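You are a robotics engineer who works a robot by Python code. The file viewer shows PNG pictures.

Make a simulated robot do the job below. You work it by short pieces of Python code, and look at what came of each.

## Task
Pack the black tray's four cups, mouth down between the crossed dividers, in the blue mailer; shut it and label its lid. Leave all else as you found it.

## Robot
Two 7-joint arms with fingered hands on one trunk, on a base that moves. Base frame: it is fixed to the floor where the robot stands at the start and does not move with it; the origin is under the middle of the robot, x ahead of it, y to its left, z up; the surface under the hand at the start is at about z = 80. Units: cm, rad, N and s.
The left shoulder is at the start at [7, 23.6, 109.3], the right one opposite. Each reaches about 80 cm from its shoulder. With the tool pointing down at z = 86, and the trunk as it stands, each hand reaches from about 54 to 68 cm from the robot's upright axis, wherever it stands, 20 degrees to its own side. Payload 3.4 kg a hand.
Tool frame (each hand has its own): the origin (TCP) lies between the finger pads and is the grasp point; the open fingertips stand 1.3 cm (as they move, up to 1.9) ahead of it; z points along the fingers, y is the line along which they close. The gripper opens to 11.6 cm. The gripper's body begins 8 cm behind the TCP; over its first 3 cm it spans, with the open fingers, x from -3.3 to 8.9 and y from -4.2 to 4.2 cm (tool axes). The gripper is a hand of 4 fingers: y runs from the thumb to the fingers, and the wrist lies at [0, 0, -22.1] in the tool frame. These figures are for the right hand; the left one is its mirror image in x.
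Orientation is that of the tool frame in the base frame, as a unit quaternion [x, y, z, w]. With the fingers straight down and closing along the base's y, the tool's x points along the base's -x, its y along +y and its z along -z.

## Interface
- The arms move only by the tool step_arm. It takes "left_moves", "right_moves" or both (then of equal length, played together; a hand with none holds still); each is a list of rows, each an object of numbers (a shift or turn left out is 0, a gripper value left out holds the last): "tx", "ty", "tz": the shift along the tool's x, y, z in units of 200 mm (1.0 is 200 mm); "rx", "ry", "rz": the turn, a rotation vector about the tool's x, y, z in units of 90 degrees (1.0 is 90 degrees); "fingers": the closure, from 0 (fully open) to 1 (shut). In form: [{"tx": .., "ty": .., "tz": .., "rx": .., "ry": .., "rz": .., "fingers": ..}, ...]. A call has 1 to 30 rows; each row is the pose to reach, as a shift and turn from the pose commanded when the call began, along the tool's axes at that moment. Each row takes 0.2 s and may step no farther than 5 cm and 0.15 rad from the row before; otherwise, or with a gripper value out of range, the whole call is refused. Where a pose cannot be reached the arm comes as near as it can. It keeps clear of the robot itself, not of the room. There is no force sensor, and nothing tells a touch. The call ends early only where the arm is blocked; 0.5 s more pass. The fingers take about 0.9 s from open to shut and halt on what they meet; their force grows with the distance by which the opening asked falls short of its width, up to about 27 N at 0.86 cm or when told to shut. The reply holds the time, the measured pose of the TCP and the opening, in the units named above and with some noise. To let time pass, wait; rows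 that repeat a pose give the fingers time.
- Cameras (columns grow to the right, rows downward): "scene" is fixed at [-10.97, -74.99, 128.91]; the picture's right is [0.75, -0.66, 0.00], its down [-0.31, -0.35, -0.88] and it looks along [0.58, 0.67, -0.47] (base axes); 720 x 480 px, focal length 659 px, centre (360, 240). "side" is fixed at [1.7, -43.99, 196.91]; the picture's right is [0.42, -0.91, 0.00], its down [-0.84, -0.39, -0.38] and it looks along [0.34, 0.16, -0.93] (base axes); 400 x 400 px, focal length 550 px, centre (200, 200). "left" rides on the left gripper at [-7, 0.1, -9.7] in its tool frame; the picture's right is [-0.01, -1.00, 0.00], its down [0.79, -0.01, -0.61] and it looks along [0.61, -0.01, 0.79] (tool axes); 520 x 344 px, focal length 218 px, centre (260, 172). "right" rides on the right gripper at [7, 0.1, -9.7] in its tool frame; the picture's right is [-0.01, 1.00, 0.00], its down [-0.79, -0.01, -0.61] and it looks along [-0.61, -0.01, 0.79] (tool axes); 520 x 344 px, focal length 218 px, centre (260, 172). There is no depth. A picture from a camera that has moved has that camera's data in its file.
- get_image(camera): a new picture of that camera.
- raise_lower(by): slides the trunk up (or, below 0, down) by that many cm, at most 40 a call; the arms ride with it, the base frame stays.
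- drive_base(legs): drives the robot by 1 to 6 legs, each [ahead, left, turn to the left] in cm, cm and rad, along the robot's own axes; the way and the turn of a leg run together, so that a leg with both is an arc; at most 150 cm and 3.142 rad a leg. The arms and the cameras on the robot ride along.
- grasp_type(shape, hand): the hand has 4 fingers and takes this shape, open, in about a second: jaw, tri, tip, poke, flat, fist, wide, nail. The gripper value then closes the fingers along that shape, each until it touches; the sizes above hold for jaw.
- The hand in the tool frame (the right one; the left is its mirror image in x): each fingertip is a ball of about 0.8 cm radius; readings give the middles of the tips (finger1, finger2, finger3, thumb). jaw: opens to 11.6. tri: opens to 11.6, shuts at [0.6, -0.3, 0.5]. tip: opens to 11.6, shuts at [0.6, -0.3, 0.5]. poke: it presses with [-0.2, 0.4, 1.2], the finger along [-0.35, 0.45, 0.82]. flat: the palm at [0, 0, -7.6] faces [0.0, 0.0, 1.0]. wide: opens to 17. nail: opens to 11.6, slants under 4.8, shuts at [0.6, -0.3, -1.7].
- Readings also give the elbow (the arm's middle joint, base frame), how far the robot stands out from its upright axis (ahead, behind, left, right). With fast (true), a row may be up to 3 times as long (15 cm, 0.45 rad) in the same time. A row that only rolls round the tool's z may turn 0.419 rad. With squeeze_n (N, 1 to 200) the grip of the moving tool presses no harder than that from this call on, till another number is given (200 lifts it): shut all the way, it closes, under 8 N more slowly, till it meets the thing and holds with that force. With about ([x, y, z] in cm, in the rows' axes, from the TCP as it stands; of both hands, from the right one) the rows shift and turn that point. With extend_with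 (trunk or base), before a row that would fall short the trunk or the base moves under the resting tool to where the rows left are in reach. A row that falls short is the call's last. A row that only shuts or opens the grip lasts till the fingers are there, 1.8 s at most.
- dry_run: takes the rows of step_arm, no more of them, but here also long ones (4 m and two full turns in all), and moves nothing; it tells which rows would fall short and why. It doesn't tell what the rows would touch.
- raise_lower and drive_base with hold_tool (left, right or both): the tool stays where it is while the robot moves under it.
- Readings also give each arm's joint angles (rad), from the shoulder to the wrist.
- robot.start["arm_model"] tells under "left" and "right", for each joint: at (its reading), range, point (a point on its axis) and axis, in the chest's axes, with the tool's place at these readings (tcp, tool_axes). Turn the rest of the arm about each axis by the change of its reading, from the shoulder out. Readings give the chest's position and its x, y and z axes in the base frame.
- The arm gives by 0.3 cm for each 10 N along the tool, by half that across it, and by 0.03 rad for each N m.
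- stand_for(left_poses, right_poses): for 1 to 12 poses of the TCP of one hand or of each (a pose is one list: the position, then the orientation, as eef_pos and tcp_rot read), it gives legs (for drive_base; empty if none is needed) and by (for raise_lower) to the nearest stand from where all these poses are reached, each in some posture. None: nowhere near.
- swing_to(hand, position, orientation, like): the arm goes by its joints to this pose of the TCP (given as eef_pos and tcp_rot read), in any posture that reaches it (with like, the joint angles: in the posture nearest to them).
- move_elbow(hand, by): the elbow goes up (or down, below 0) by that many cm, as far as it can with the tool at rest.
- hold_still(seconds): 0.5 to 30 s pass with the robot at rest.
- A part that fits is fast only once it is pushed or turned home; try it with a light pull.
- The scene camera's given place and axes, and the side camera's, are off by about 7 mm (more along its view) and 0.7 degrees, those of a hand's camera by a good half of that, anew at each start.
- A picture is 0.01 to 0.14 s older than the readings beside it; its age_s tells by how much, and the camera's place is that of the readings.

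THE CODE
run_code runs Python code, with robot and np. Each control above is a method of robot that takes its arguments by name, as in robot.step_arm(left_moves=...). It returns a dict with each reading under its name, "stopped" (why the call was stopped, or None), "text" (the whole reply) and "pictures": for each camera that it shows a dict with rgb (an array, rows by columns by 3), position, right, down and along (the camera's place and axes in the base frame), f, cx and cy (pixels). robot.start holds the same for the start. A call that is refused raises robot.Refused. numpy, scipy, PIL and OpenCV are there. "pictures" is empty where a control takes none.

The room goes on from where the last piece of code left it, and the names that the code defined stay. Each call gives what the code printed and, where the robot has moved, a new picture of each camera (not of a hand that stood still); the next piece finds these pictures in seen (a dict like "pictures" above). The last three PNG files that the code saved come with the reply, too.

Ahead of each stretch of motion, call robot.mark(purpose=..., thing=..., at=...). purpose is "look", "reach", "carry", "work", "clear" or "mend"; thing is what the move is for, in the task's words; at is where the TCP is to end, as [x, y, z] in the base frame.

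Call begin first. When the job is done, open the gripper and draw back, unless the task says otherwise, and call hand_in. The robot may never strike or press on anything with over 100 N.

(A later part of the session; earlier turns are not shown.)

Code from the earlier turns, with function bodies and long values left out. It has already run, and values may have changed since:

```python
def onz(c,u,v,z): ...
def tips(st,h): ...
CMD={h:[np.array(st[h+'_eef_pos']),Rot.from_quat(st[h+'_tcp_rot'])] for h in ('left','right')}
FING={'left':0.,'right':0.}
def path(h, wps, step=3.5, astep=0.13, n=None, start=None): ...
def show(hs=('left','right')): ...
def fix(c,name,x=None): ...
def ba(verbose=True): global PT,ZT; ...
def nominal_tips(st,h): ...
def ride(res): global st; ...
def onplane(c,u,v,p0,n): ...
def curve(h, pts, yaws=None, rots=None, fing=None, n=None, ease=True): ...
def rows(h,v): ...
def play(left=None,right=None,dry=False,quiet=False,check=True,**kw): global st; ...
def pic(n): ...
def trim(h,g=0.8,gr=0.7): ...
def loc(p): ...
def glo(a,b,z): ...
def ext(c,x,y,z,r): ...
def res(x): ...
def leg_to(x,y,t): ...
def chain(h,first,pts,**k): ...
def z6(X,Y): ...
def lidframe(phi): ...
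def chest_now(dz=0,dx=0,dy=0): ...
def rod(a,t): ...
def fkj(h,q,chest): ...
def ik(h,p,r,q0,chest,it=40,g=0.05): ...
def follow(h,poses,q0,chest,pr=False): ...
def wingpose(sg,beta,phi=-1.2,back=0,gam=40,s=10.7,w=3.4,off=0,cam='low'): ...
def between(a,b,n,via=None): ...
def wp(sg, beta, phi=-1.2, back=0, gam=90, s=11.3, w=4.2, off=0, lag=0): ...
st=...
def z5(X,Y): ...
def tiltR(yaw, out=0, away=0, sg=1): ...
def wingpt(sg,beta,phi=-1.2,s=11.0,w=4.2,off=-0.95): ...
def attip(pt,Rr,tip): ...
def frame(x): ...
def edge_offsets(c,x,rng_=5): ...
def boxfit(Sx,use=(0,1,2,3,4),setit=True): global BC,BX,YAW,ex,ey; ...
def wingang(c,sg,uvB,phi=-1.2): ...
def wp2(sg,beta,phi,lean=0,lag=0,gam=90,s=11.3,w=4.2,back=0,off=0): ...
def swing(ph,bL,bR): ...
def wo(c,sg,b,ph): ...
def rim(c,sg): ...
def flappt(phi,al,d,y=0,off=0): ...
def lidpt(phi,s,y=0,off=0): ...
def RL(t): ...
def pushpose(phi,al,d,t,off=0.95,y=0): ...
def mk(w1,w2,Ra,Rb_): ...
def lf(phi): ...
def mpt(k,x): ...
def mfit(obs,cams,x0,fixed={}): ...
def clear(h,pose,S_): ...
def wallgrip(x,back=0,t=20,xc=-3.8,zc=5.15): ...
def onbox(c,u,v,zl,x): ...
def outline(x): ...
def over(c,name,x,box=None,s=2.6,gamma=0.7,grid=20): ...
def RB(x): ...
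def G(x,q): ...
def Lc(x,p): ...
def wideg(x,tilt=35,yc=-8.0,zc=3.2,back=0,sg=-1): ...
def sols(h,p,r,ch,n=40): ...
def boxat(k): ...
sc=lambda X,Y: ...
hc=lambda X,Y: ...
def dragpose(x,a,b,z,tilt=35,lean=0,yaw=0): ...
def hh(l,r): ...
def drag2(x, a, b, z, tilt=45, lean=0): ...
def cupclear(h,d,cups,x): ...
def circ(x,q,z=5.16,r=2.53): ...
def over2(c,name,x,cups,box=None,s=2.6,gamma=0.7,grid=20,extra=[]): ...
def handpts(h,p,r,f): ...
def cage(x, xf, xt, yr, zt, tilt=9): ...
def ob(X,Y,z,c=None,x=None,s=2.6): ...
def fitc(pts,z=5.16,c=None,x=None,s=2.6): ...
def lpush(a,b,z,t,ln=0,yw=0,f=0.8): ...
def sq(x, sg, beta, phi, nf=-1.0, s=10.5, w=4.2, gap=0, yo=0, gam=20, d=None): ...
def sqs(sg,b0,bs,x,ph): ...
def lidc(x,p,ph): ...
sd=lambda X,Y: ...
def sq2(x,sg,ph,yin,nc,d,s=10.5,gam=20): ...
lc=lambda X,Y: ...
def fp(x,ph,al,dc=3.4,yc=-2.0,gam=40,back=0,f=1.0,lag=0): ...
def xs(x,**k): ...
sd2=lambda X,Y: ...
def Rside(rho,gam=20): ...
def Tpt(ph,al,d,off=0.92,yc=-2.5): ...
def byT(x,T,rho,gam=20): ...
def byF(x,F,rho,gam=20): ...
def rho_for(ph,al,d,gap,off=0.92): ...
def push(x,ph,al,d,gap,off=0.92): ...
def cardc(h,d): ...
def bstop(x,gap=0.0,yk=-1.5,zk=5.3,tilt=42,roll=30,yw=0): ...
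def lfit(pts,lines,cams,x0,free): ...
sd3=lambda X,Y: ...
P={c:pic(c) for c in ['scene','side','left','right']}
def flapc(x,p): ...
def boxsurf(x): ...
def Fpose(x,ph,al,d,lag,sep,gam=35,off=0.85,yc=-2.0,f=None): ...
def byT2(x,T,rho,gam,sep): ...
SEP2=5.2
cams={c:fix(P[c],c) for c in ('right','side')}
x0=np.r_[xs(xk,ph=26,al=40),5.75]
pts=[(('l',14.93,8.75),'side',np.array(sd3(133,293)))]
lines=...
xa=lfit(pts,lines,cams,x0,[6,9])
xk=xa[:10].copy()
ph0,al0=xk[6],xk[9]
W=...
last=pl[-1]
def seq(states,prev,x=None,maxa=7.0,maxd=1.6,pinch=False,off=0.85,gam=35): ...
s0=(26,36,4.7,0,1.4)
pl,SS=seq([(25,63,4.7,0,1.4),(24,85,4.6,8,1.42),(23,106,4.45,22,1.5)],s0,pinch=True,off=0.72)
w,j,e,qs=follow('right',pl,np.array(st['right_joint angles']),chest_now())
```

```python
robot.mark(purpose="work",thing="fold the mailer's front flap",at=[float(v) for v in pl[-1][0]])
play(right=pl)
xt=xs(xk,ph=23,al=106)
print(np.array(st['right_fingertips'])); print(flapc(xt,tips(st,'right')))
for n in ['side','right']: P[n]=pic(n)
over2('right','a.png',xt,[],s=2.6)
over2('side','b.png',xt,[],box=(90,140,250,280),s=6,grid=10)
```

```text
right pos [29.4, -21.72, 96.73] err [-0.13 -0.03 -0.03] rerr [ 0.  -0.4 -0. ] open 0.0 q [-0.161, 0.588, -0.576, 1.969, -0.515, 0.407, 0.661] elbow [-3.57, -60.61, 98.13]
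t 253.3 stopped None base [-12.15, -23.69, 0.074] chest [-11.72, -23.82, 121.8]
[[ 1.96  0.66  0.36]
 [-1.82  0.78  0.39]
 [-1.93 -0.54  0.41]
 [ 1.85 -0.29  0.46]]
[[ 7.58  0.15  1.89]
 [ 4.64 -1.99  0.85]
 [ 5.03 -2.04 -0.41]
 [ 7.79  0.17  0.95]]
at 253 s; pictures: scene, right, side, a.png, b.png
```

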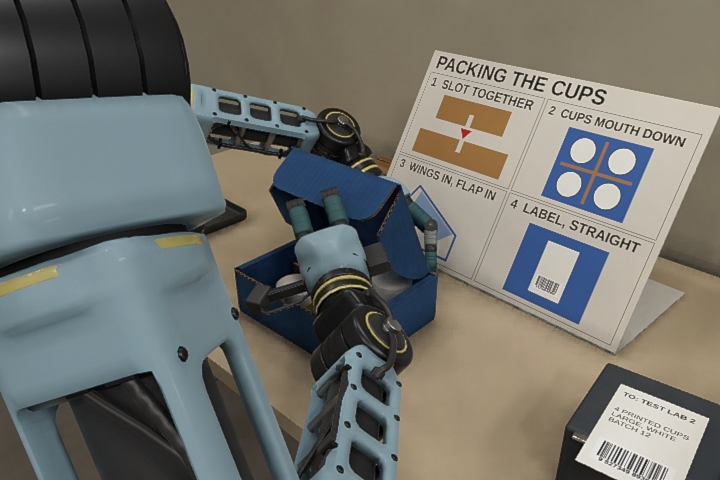

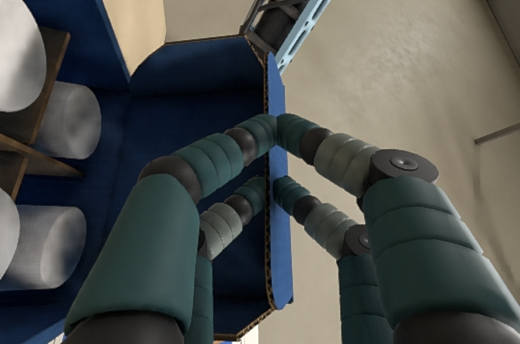

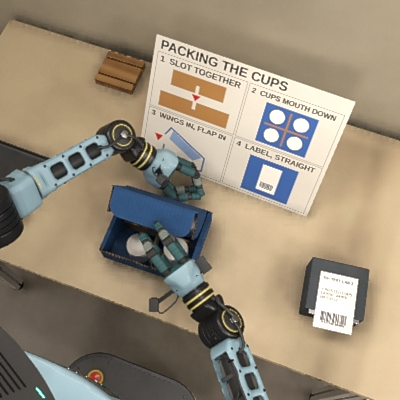

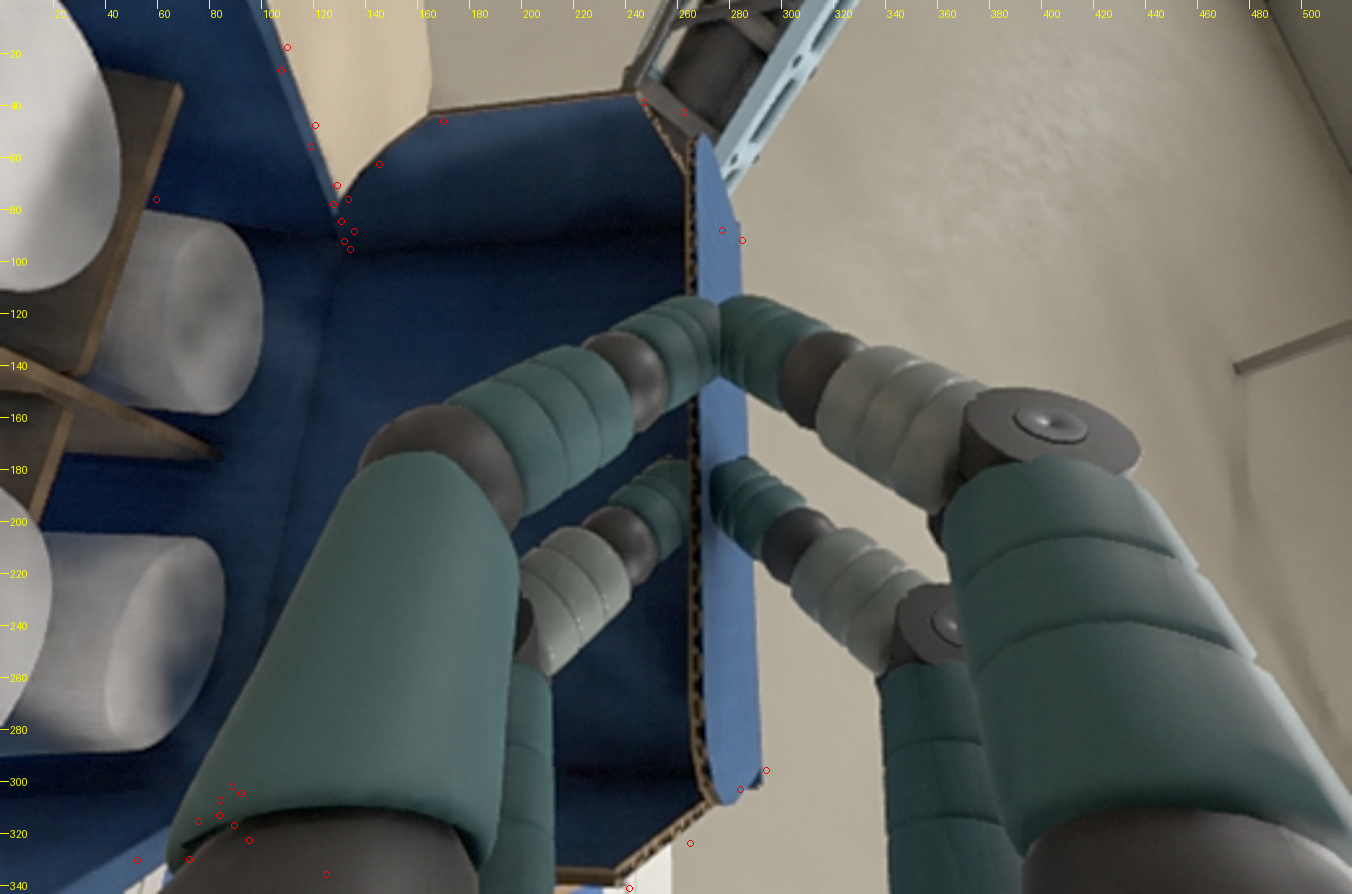

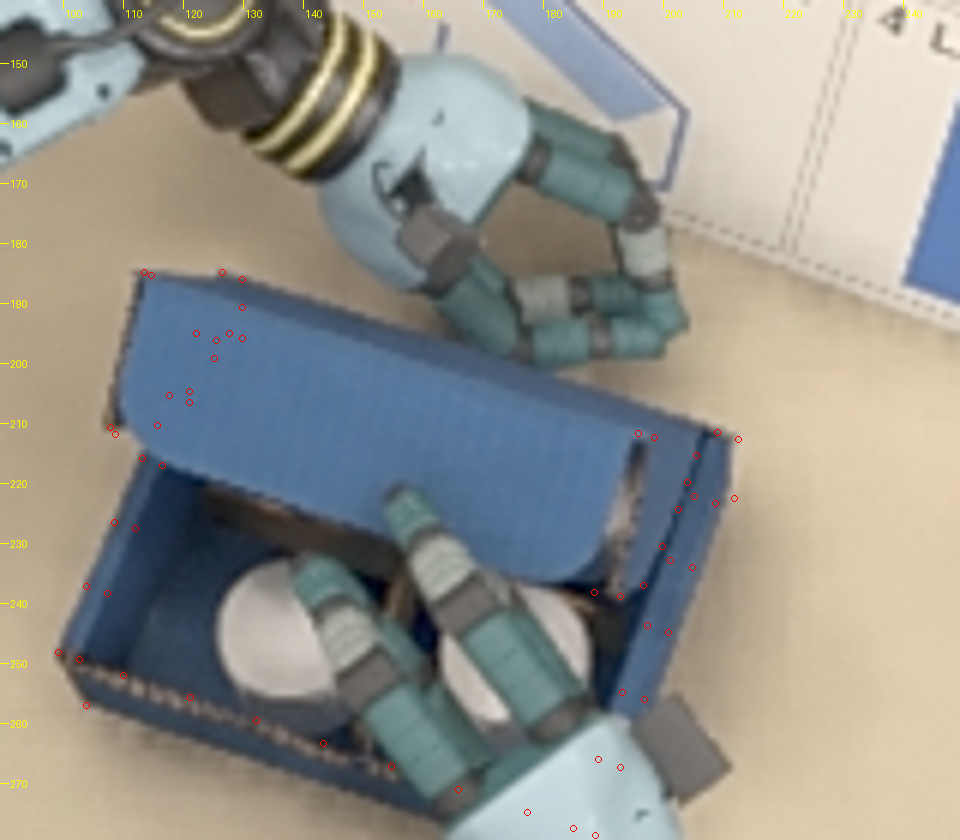

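```python
P['scene']=pic('scene')
cams={c:fix(P[c],c) for c in ('right','side','scene')}
x0=np.r_[xs(xk,ph=23,al=100),5.75]
pts=[(('l',14.93,8.75),'side',np.array(sd3(140,273)))]
lines=[(('f','L',-6),('f','L',6),'right',[hc(691,250),hc(692,450),hc(698,740)]),
       (('f',0,-6),('f',0,6),'right',[hc(738,260),hc(746,500),hc(757,760)]),
       (('f','L',-6),('f','L',6),'side',[sd3(200,470),sd3(350,518),sd3(520,575)])]
xa=lfit(pts,lines,cams,x0,[6,9])
print(flapc(xa,tips(st,'right')))
fl=[mpt(('f',5.75,y),xa) for y in np.linspace(-6,6,7)]+[mpt(('f',d,y),xa) for y in(-8.3,8.3) for d in (0,1,2,3)]
over2('scene','a.png',xa[:10],[],box=(220,130,460,360),s=5,grid=20,extra=[np.array(fl),tips(st,'right')])
```

```text
[ 33.02 -20.1   80.13   0.     0.     5.45  23.03  89.    87.   104.06
   5.75]
[-0.3 -0.2 -0.  -0.5  0.5 -2.1 -3.1 -3.3 -0.3  0.2  0. ]
[[ 7.63  0.15  1.63]
 [ 4.66 -1.99  0.7 ]
 [ 5.   -2.04 -0.58]
 [ 7.81  0.17  0.69]]
at 253 s; pictures: a.png
```

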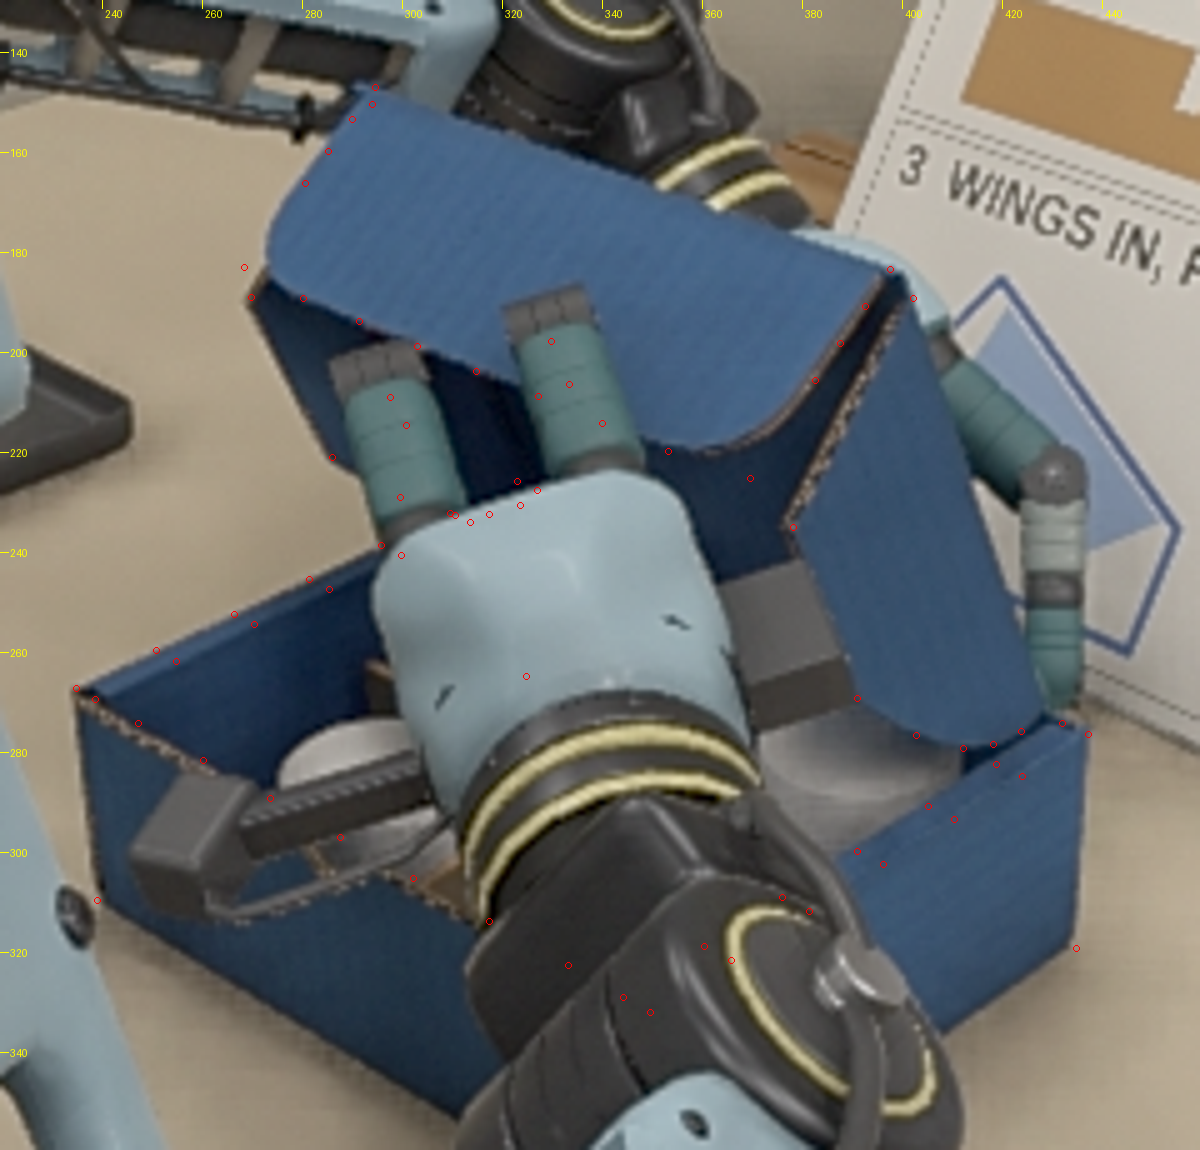

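```python
ST=[(23,106,4.6,26,2.2),(23,106,4.5,33,2.7),(23,106,4.4,40,3.2),(24,106,4.3,48,3.7),(25,106,4.2,56,4.2),(27,105.5,4.1,66,4.2),(31,105,3.95,77,4.2),(36,104.5,3.8,87,4.2),(42,104,3.7,96,4.2),(48,104,3.6,103,4.2),(54,103.5,3.5,108,4.2)]
pl=[Fpose(xk,*s) for s in ST]
pr=(CMD['right'][0],CMD['right'][1])
for p_,s in zip(pl,ST):
    print(s,p_[0].round(1),round(np.linalg.norm(p_[0]-pr[0]),2),round((pr[1].inv()*p_[1]).magnitude(),3),clear('right',p_,{k:v for k,v in boxsurf(xs(xk,ph=s[0],al=s[1])).items() if k in('lid','flap','Rw','front','Rwall')})); pr=p_
fut=[(60,103,3.45,111,4.2),(66,102,3.4,113,4.2),(70,102,3.4,114,4.2),(73,101,3.4,115,4.2)]
for s in fut:
    p_=Fpose(xk,*s); c_,r_=handpts('right',*p_)
    print(s,p_[0].round(1),clear('right',p_,{k:v for k,v in boxsurf(xs(xk,ph=s[0],al=s[1])).items() if k in('lid','flap','Rw','front','Rwall')}),(c_[:,2]-r_).min().round(1))
w,j,e,qs=follow('right',pl+[Fpose(xk,*s) for s in fut],np.array(st['right_joint angles']),chest_now()); print(w,j,e); print(np.array(qs).round(2))
play(right=pl,dry=True)
```

```text
(23, 106, 4.6, 26, 2.2) [ 29.3 -21.7  96.5] 0.3 0.07 {'lid': 3.9, 'flap': 0.1, 'Rw': 2.9, 'front': 4.3, 'Rwall': 4.7}
(23, 106, 4.5, 33, 2.7) [ 29.3 -21.7  96.5] 0.07 0.122 {'lid': 3.8, 'flap': 0.1, 'Rw': 3.3, 'front': 4.5, 'Rwall': 5.3}
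(23, 106, 4.4, 40, 3.2) [ 29.2 -21.7  96.6] 0.1 0.122 {'lid': 3.7, 'flap': 0.1, 'Rw': 3.7, 'front': 4.9, 'Rwall': 5.7}
(24, 106, 4.3, 48, 3.7) [ 28.8 -21.8  96.4] 0.36 0.122 {'lid': 3.6, 'flap': 0.1, 'Rw': 4.2, 'front': 5.2, 'Rwall': 5.7}
(25, 106, 4.2, 56, 4.2) [ 28.5 -21.8  96.4] 0.38 0.122 {'lid': 3.5, 'flap': 0.1, 'Rw': 4.6, 'front': 5.0, 'Rwall': 5.8}
(27, 105.5, 4.1, 66, 4.2) [ 27.9 -21.8  96.5] 0.55 0.148 {'lid': 3.4, 'flap': 0.1, 'Rw': 4.7, 'front': 5.2, 'Rwall': 6.1}
(31, 105, 3.95, 77, 4.2) [ 27.1 -21.9  96.2] 0.85 0.131 {'lid': 3.2, 'flap': 0.1, 'Rw': 4.5, 'front': 5.4, 'Rwall': 6.3}
(36, 104.5, 3.8, 87, 4.2) [ 26.2 -22.   95.6] 1.06 0.096 {'lid': 2.9, 'flap': 0.1, 'Rw': 4.2, 'front': 5.4, 'Rwall': 6.3}
(42, 104, 3.7, 96, 4.2) [ 25.3 -22.1  94.5] 1.39 0.061 {'lid': 2.5, 'flap': 0.1, 'Rw': 3.8, 'front': 4.5, 'Rwall': 6.1}
(48, 104, 3.6, 103, 4.2) [ 24.5 -22.2  93.3] 1.47 0.017 {'lid': 2.1, 'flap': 0.1, 'Rw': 3.5, 'front': 3.3, 'Rwall': 5.8}
(54, 103.5, 3.5, 108, 4.2) [ 23.9 -22.2  91.9] 1.52 0.009 {'lid': 1.8, 'flap': 0.1, 'Rw': 3.3, 'front': 2.2, 'Rwall': 5.5}
(60, 103, 3.45, 111, 4.2) [ 23.3 -22.3  90.4] {'lid': 1.6, 'flap': 0.1, 'Rw': 3.2, 'front': 1.3, 'Rwall': 5.3} 86.4
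(66, 102, 3.4, 113, 4.2) [ 23.  -22.3  88.7] {'lid': 1.5, 'flap': 0.1, 'Rw': 3.1, 'front': 1.3, 'Rwall': 5.1} 84.6
(70, 102, 3.4, 114, 4.2) [ 22.8 -22.3  87.5] {'lid': 1.5, 'flap': 0.1, 'Rw': 3.1, 'front': 1.1, 'Rwall': 4.6} 83.2
(73, 101, 3.4, 115, 4.2) [ 22.7 -22.3  86.7] {'lid': 1.4, 'flap': 0.1, 'Rw': 3.1, 'front': 0.3, 'Rwall': 4.2} 82.3
0.2 4 0.0
[[-0.14  0.64 -0.61  1.99 -0.49  0.34  0.72]
 [-0.08  0.72 -0.68  2.05 -0.45  0.22  0.84]
 [-0.01  0.81 -0.76  2.11 -0.39  0.11  0.95]
 [ 0.09  0.89 -0.86  2.16 -0.32  0.01  1.05]
 [ 0.22  0.96 -0.97  2.2  -0.22 -0.07  1.13]
 [ 0.41  1.03 -1.14  2.26 -0.07 -0.16  1.2 ]
 [ 0.56  1.07 -1.27  2.29  0.09 -0.2   1.23]
 [ 0.63  1.09 -1.34  2.31  0.21 -0.23  1.22]
 [ 0.64  1.09 -1.37  2.31  0.26 -0.23  1.21]
 [ 0.58  1.09 -1.35  2.3   0.24 -0.23  1.21]
 [ 0.48  1.07 -1.31  2.28  0.18 -0.21  1.2 ]
 [ 0.35  1.04 -1.23  2.24  0.07 -0.17  1.19]
 [ 0.21  1.   -1.14  2.19 -0.04 -0.12  1.16]
 [ 0.1   0.96 -1.07  2.14 -0.11 -0.07  1.12]
 [ 0.06  0.93 -1.04  2.11 -0.14 -0.04  1.1 ]]
every row is in reach
right fingertips at the last pose, as now bent (base frame): [[23.2, -20.9, 93.3], [25.8, -22.8, 91.3], [24.9, -22.9, 90.3], [22.6, -21.0, 92.5]]
at 253 s; pictures: scene, side
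```

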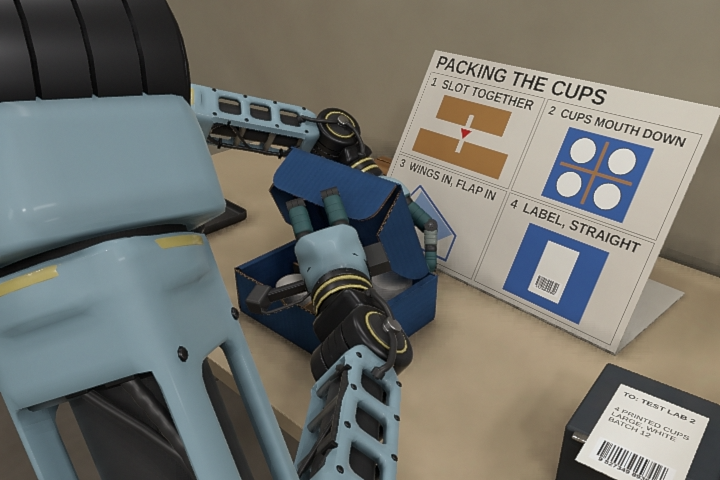

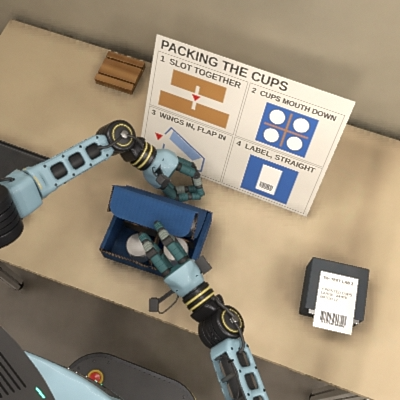

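```python
robot.mark(purpose="work",thing="lower the mailer's lid with its flap held in",at=[float(v) for v in pl[-1][0]])
play(right=pl)
xt=xs(xk,ph=54,al=103.5)
print(np.array(st['right_fingertips'])); print(flapc(xt,tips(st,'right')))
for n in ['side','right']: P[n]=pic(n)
def flpts(x): return np.array([mpt(('f',5.75,y),x) for y in np.linspace(-6,6,7)]+[mpt(('f',d,y),x) for y in(-8.3,8.3) for d in (0,1,2,3)])
over2('right','a.png',xt,[],s=2.6,extra=[flpts(xt)])
over2('side','b.png',xt,[],box=(90,160,250,300),s=6,grid=10,extra=[flpts(xt)])
```

```text
right pos [23.79, -22.29, 91.99] err [-0.08 -0.06  0.05] rerr [ 0.1 -0.1  0. ] open 2.46 q [0.504, 1.08, -1.34, 2.29, 0.065, -0.215, 1.309] elbow [6.16, -68.84, 108.67]
t 256.2 stopped None base [-12.15, -23.69, 0.074] chest [-11.68, -23.86, 121.99]
[[ 1.89  2.09  0.47]
 [-1.86  1.74  0.52]
 [-1.93 -2.06  0.51]
 [ 1.83 -2.09  0.47]]
[[ 2.54  0.16  3.88]
 [ 3.83 -1.94  1.04]
 [ 7.46 -1.99  2.15]
 [ 6.54  0.13  5.12]]
at 256 s; pictures: scene, right, side, a.png, b.png
```

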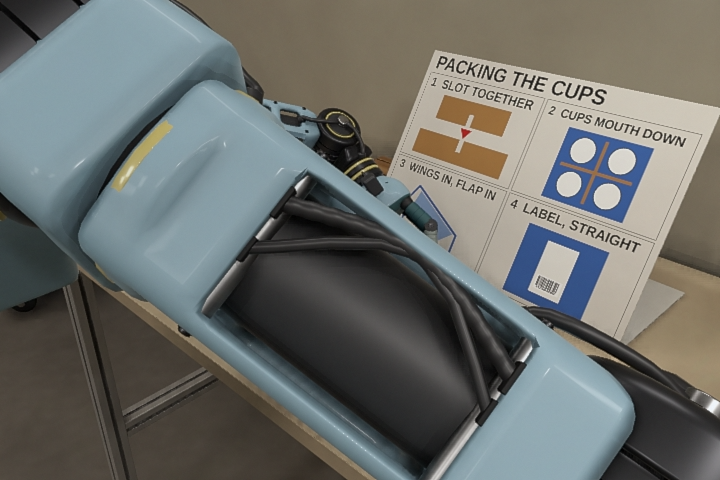

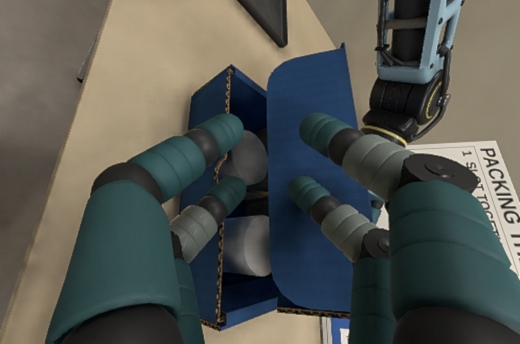

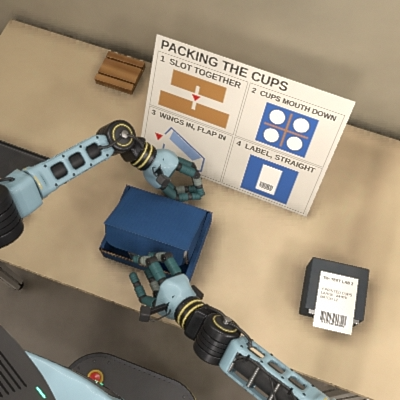

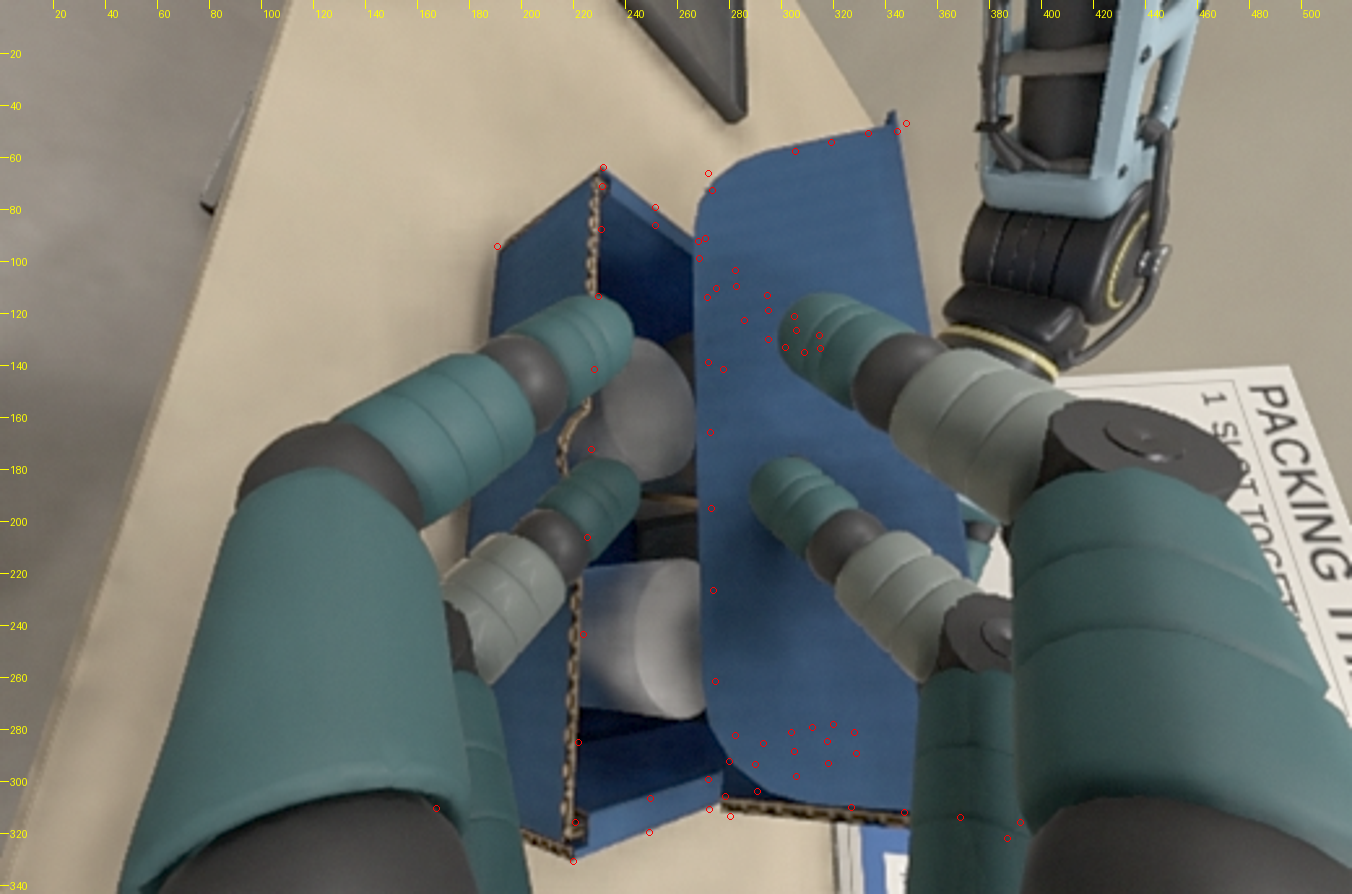

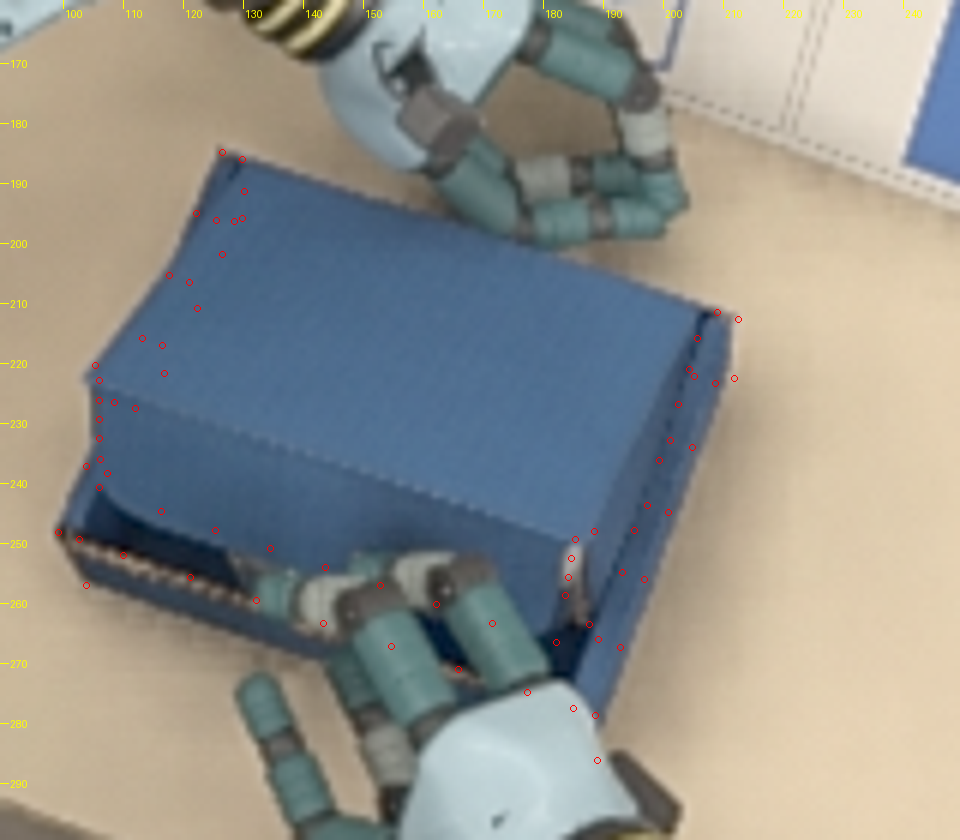

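```python
cams={c:fix(P[c],c) for c in ('right','side')}
sd4=lambda X,Y:(90+X/6,160+Y/6)
x0=np.r_[xs(xk,ph=55,al=102),5.75]
pts=[(('l',14.93,8.75),'side',np.array(sd4(87,379))),(('l',14.93,8.75),'right',np.array(hc(895,114))),(('b',-7.75,9.9,6.37),'right',np.array(hc(602,170))),(('b',-7.75,-9.9,6.37),'right',np.array(hc(571,857))),(('b',-7.75,9.9,0),'right',np.array(hc(499,247)))]
lines=[(('f','L',-6),('f','L',6),'right',[hc(697,260),hc(700,500),hc(704,660)]),
       (('f',0,-6),('f',0,6),'right',[hc(903,170),hc(933,340),hc(963,520)]),
       (('f',0,8.3),('f',3,8.3),'right',[hc(790,149),hc(870,131)]),
       (('f',0,-6),('f',0,6),'side',[sd4(200,415),sd4(400,478)]),
       (('f','L',-6),('f','L',6),'side',[sd4(150,514),sd4(220,537)])]
xa=lfit(pts,lines,cams,x0,[6,9])
xb=lfit(pts,lines,cams,x0,[0,1,2,5,6,9,10])
for x in (xa,xb):
    print(flapc(x,tips(st,'right')))
    tp=Lc(x,mpt(('f',x[10],0),x)); R_=np.hypot(tp[0]-7.62,tp[2]-6.37); print(tp.round(2),'R',R_.round(2),'entry x',(7.62-R_).round(2))
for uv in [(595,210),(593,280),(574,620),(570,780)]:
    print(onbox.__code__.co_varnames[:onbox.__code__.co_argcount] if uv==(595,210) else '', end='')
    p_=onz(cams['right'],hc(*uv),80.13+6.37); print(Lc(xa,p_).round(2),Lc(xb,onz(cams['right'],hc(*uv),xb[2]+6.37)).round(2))
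```

```text
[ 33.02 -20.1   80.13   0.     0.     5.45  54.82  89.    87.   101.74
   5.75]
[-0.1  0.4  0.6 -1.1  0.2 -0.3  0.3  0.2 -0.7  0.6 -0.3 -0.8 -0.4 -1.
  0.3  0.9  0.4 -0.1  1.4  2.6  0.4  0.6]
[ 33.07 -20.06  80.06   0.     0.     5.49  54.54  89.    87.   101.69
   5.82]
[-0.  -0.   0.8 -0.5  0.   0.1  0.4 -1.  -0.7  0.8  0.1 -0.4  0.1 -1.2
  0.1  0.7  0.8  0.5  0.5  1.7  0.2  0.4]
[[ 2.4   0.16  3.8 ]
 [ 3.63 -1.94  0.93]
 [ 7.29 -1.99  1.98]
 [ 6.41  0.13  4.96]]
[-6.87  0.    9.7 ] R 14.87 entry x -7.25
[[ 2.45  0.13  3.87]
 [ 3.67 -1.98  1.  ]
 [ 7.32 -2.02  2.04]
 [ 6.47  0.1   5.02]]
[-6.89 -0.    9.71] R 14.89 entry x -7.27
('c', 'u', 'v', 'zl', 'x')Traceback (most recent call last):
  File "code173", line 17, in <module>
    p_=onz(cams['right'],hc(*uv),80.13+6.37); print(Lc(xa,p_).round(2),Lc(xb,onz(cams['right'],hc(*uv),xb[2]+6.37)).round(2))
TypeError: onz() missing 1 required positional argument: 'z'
at 256 s; pictures: none, as the robot has not moved
```

```python
ST=[(60,104,3.45,111,4.2),(65.5,104,3.4,113,4.2)]
pl=[Fpose(xk,*s) for s in ST]
play(right=pl)
xt=xs(xk,ph=66.3,al=102.2)
print(np.array(st['right_fingertips'])); print(flapc(xt,tips(st,'right')))
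for n in ['side','right']: P[n]=pic(n)
over2('right','a.png',xt,[],s=2.6,extra=[flpts(xt)])
over2('side','b.png',xt,[],box=(90,160,250,300),s=6,grid=10,extra=[flpts(xt)])
```

```text
right pos [22.99, -22.36, 88.68] err [-0.12 -0.05 -0.06] rerr [ 0.2 -0.1  0.1] open 2.56 q [0.187, 0.991, -1.131, 2.182, -0.192, -0.112, 1.271] elbow [2.71, -67.84, 105.19]
t 257.3 stopped None base [-12.14, -23.69, 0.074] chest [-11.65, -23.86, 121.99]
[[ 1.89  2.09  0.47]
 [-1.84  2.22  0.46]
 [-1.93 -2.06  0.51]
 [ 1.83 -2.09  0.47]]
[[ 2.15  0.16  3.71]
 [ 3.17 -1.98  0.83]
 [ 7.18 -1.97  2.33]
 [ 6.05  0.14  5.23]]
at 257 s; pictures: scene, right, side, a.png, b.png
```

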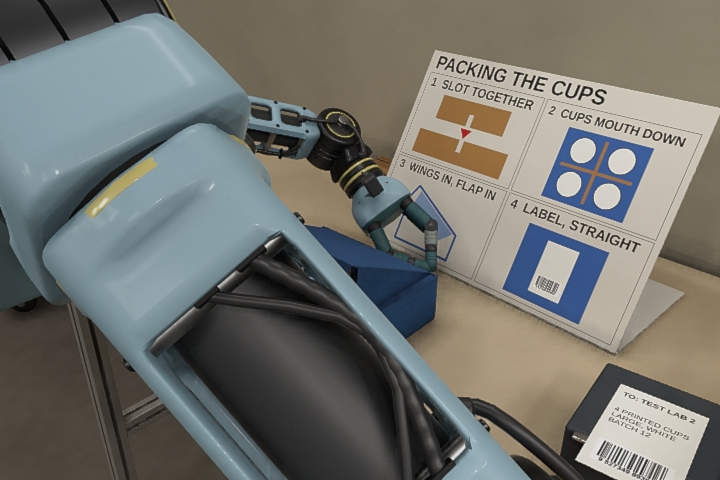

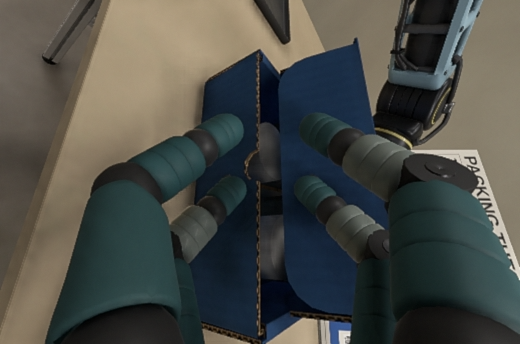

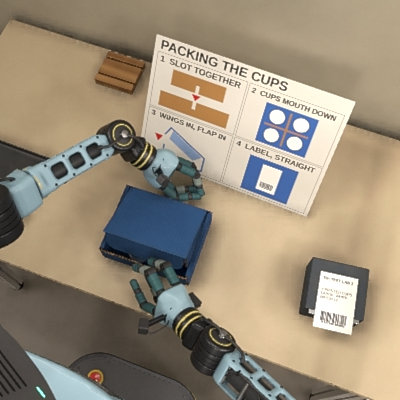

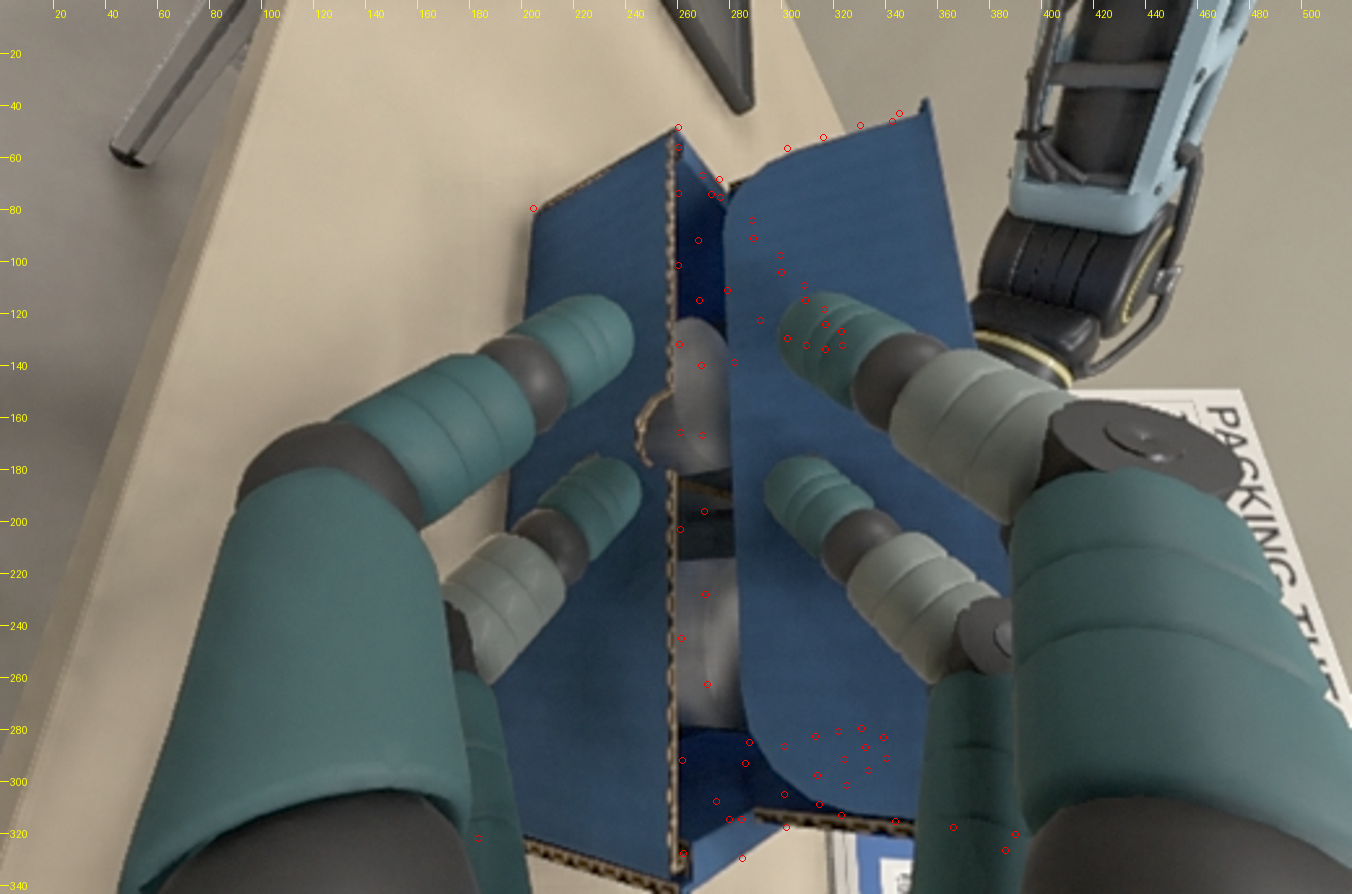

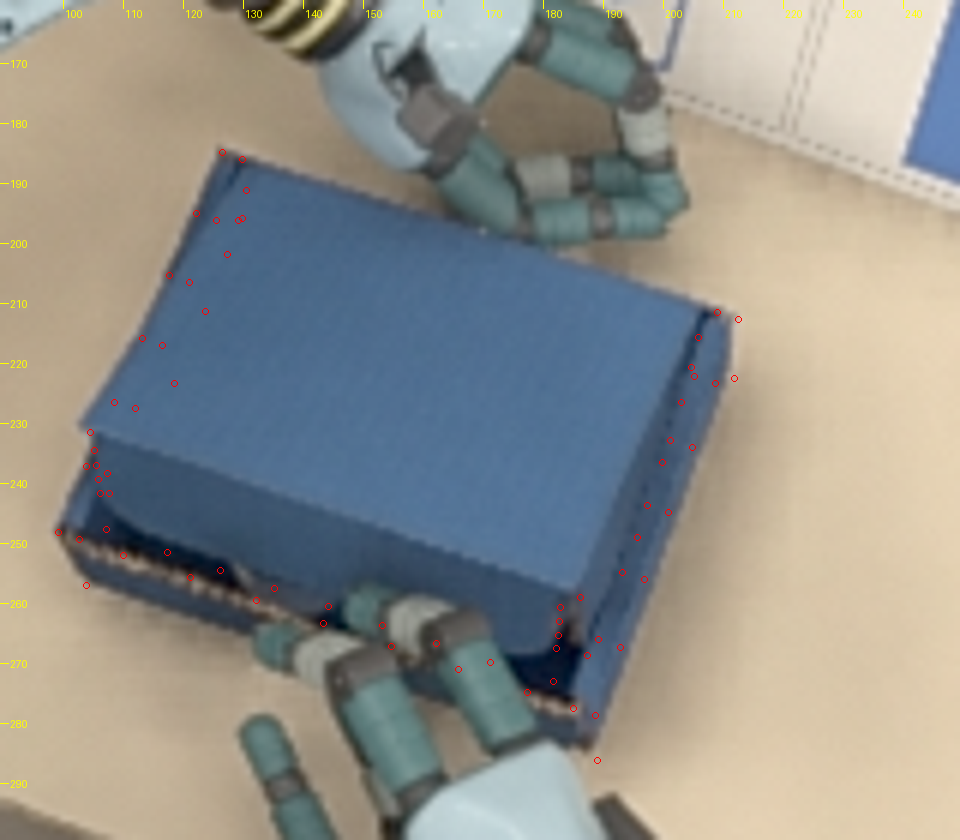

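```python
cams={c:fix(P[c],c) for c in ('right','side')}
x0=np.r_[xs(xk,ph=63,al=103),5.75]
pts=[(('l',14.93,8.75),'side',np.array(sd4(82,425))),(('l',14.93,8.75),'right',np.array(hc(927,102))),(('b',-7.75,9.9,6.37),'right',np.array(hc(677,129))),(('b',-7.75,9.9,0),'right',np.array(hc(534,211)))]
lines=[(('f','L',-6),('f','L',6),'right',[hc(727,260),hc(734,500),hc(741,660)]),
       (('f',0,-6),('f',0,6),'right',[hc(936,160),hc(966,300),hc(1000,530)]),
       (('f',0,8.3),('f',3,8.3),'right',[hc(810,149),hc(900,121)]),
       (('f',0,-6),('f',0,6),'side',[sd4(200,466),sd4(400,530)]),
       (('f','L',-6),('f','L',6),'side',[sd4(150,533),sd4(230,558)])]
xa=lfit(pts,lines,cams,x0,[6,9])
xb=lfit(pts,lines,cams,x0,[0,1,2,5,6,9,10])
for x in (xa,xb):
    print(flapc(x,tips(st,'right'))); print(Lc(x,tips(st,'right')).round(2))
    tp=Lc(x,mpt(('f',x[10],0),x)); R_=np.hypot(tp[0]-7.62,tp[2]-6.37); print(tp.round(2),'R',R_.round(2),'entry x',(7.62-R_).round(2))
for uv in [(672,200),(671,360),(672,500),(672,700),(673,820)]:
    print(Lc(xa,onz(cams['right'],*hc(*uv),80.13+6.37)).round(2))
```

```text
[ 33.02 -20.1   80.13   0.     0.     5.45  63.4   89.    87.   105.51
   5.75]
[ 0.1  1.1 -0.1 -2.1  0.  -0.1 -0.2 -0.2  0.4 -0.3  0.2 -0.9  0.8 -2.1
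 -0.7 -0.8  1.6  2.6 -0.7  0. ]
[ 33.2  -19.98  80.02   0.     0.     5.72  63.13  89.    87.   103.69
   5.76]
[ 0.1  0.2 -0.4 -0.7 -0.1  1.1  0.2  0.5  0.6 -0.3 -0.  -0.3  1.4 -1.4
 -0.7  0.1 -0.3  0.4 -0.5  0. ]
[[ 2.86  0.16  3.91]
 [ 3.9  -1.98  1.04]
 [ 7.9  -1.97  2.57]
 [ 6.74  0.14  5.45]]
[[-10.12   0.16  11.  ]
 [ -7.5   -1.98   9.43]
 [ -9.77  -1.97   5.8 ]
 [-12.38   0.14   7.49]]
[-6.84 -0.    7.41] R 14.49 entry x -6.87
[[ 3.    0.11  4.03]
 [ 3.94 -2.04  1.13]
 [ 8.   -2.03  2.51]
 [ 6.94  0.1   5.43]]
[[-10.31   0.11  11.11]
 [ -7.7   -2.04   9.53]
 [ -9.97  -2.03   5.9 ]
 [-12.57   0.1    7.6 ]]
[-7.01 -0.    7.51] R 14.68 entry x -7.06
[-8.04  7.01  6.37]
[-8.11  1.88  6.37]
[-8.08 -1.83  6.37]
[-8.09 -6.25  6.37]
[-8.07 -8.52  6.37]
at 257 s; pictures: none, as the robot has not moved
```

```python
p0,r0=CMD['right']; f0=FING['right']
Bn=Lc(xk,p0+r0.apply([-1.9,2.1,0.42])); print(Bn.round(2))
Ba=Lc(xk,tips(st,'right')[1]); print(Ba.round(2))
tg=[(-7.82,8.9),(-8.0,8.1),(-8.05,7.4)]
pl=[(p0+RB(xk).apply([t[0]-Ba[0],0,t[1]-Ba[2]]),r0,f0) for t in tg]
for p_ in pl: print(p_[0].round(2),clear('right',p_,{k:v for k,v in boxsurf(xs(xk,ph=70,al=100.5)).items() if k in('front','Rwall')}))
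robot.mark(purpose="work",thing="tuck the flap into the mailer",at=[float(v) for v in pl[-1][0]])
play(right=pl)
xt=xs(xk,ph=71,al=100.5)
print(np.array(st['right_fingertips'])); print(flapc(xt,tips(st,'right'))); print(Lc(xk,tips(st,'right')).round(2))
for n in ['side','right']: P[n]=pic(n)
over2('right','a.png',xt,[],s=2.6,extra=[flpts(xt)])
over2('side','b.png',xt,[],box=(90,160,250,300),s=6,grid=10,extra=[flpts(xt)])
```

```text
[-7.42 -2.    9.37]
[-7.5  -1.98  9.43]
[ 22.79 -22.34  88.22] {'front': 1.4, 'Rwall': 5.0}
[ 22.61 -22.35  87.42] {'front': 0.9, 'Rwall': 4.7}
[ 22.56 -22.36  86.72] {'front': 0.2, 'Rwall': 4.2}
right pos [22.64, -22.26, 86.73] err [0.08 0.1  0.01] rerr [0.2 0.1 0. ] open 2.56 q [0.112, 0.949, -1.094, 2.121, -0.229, -0.068, 1.248] elbow [1.73, -67.79, 104.03]
t 258.3 stopped None base [-12.15, -23.69, 0.074] chest [-11.52, -23.74, 121.9]
[[ 1.89  2.09  0.47]
 [-1.89  2.17  0.44]
 [-1.93 -2.06  0.51]
 [ 1.83 -2.09  0.47]]
[[ 2.74  0.3   3.59]
 [ 3.98 -1.89  0.76]
 [ 7.84 -1.84  2.49]
 [ 6.54  0.27  5.31]]
[[-10.45   0.3    9.05]
 [ -7.84  -1.89   7.41]
 [-10.12  -1.84   3.85]
 [-12.72   0.27   5.54]]
at 259 s; pictures: scene, right, side, a.png, b.png
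```

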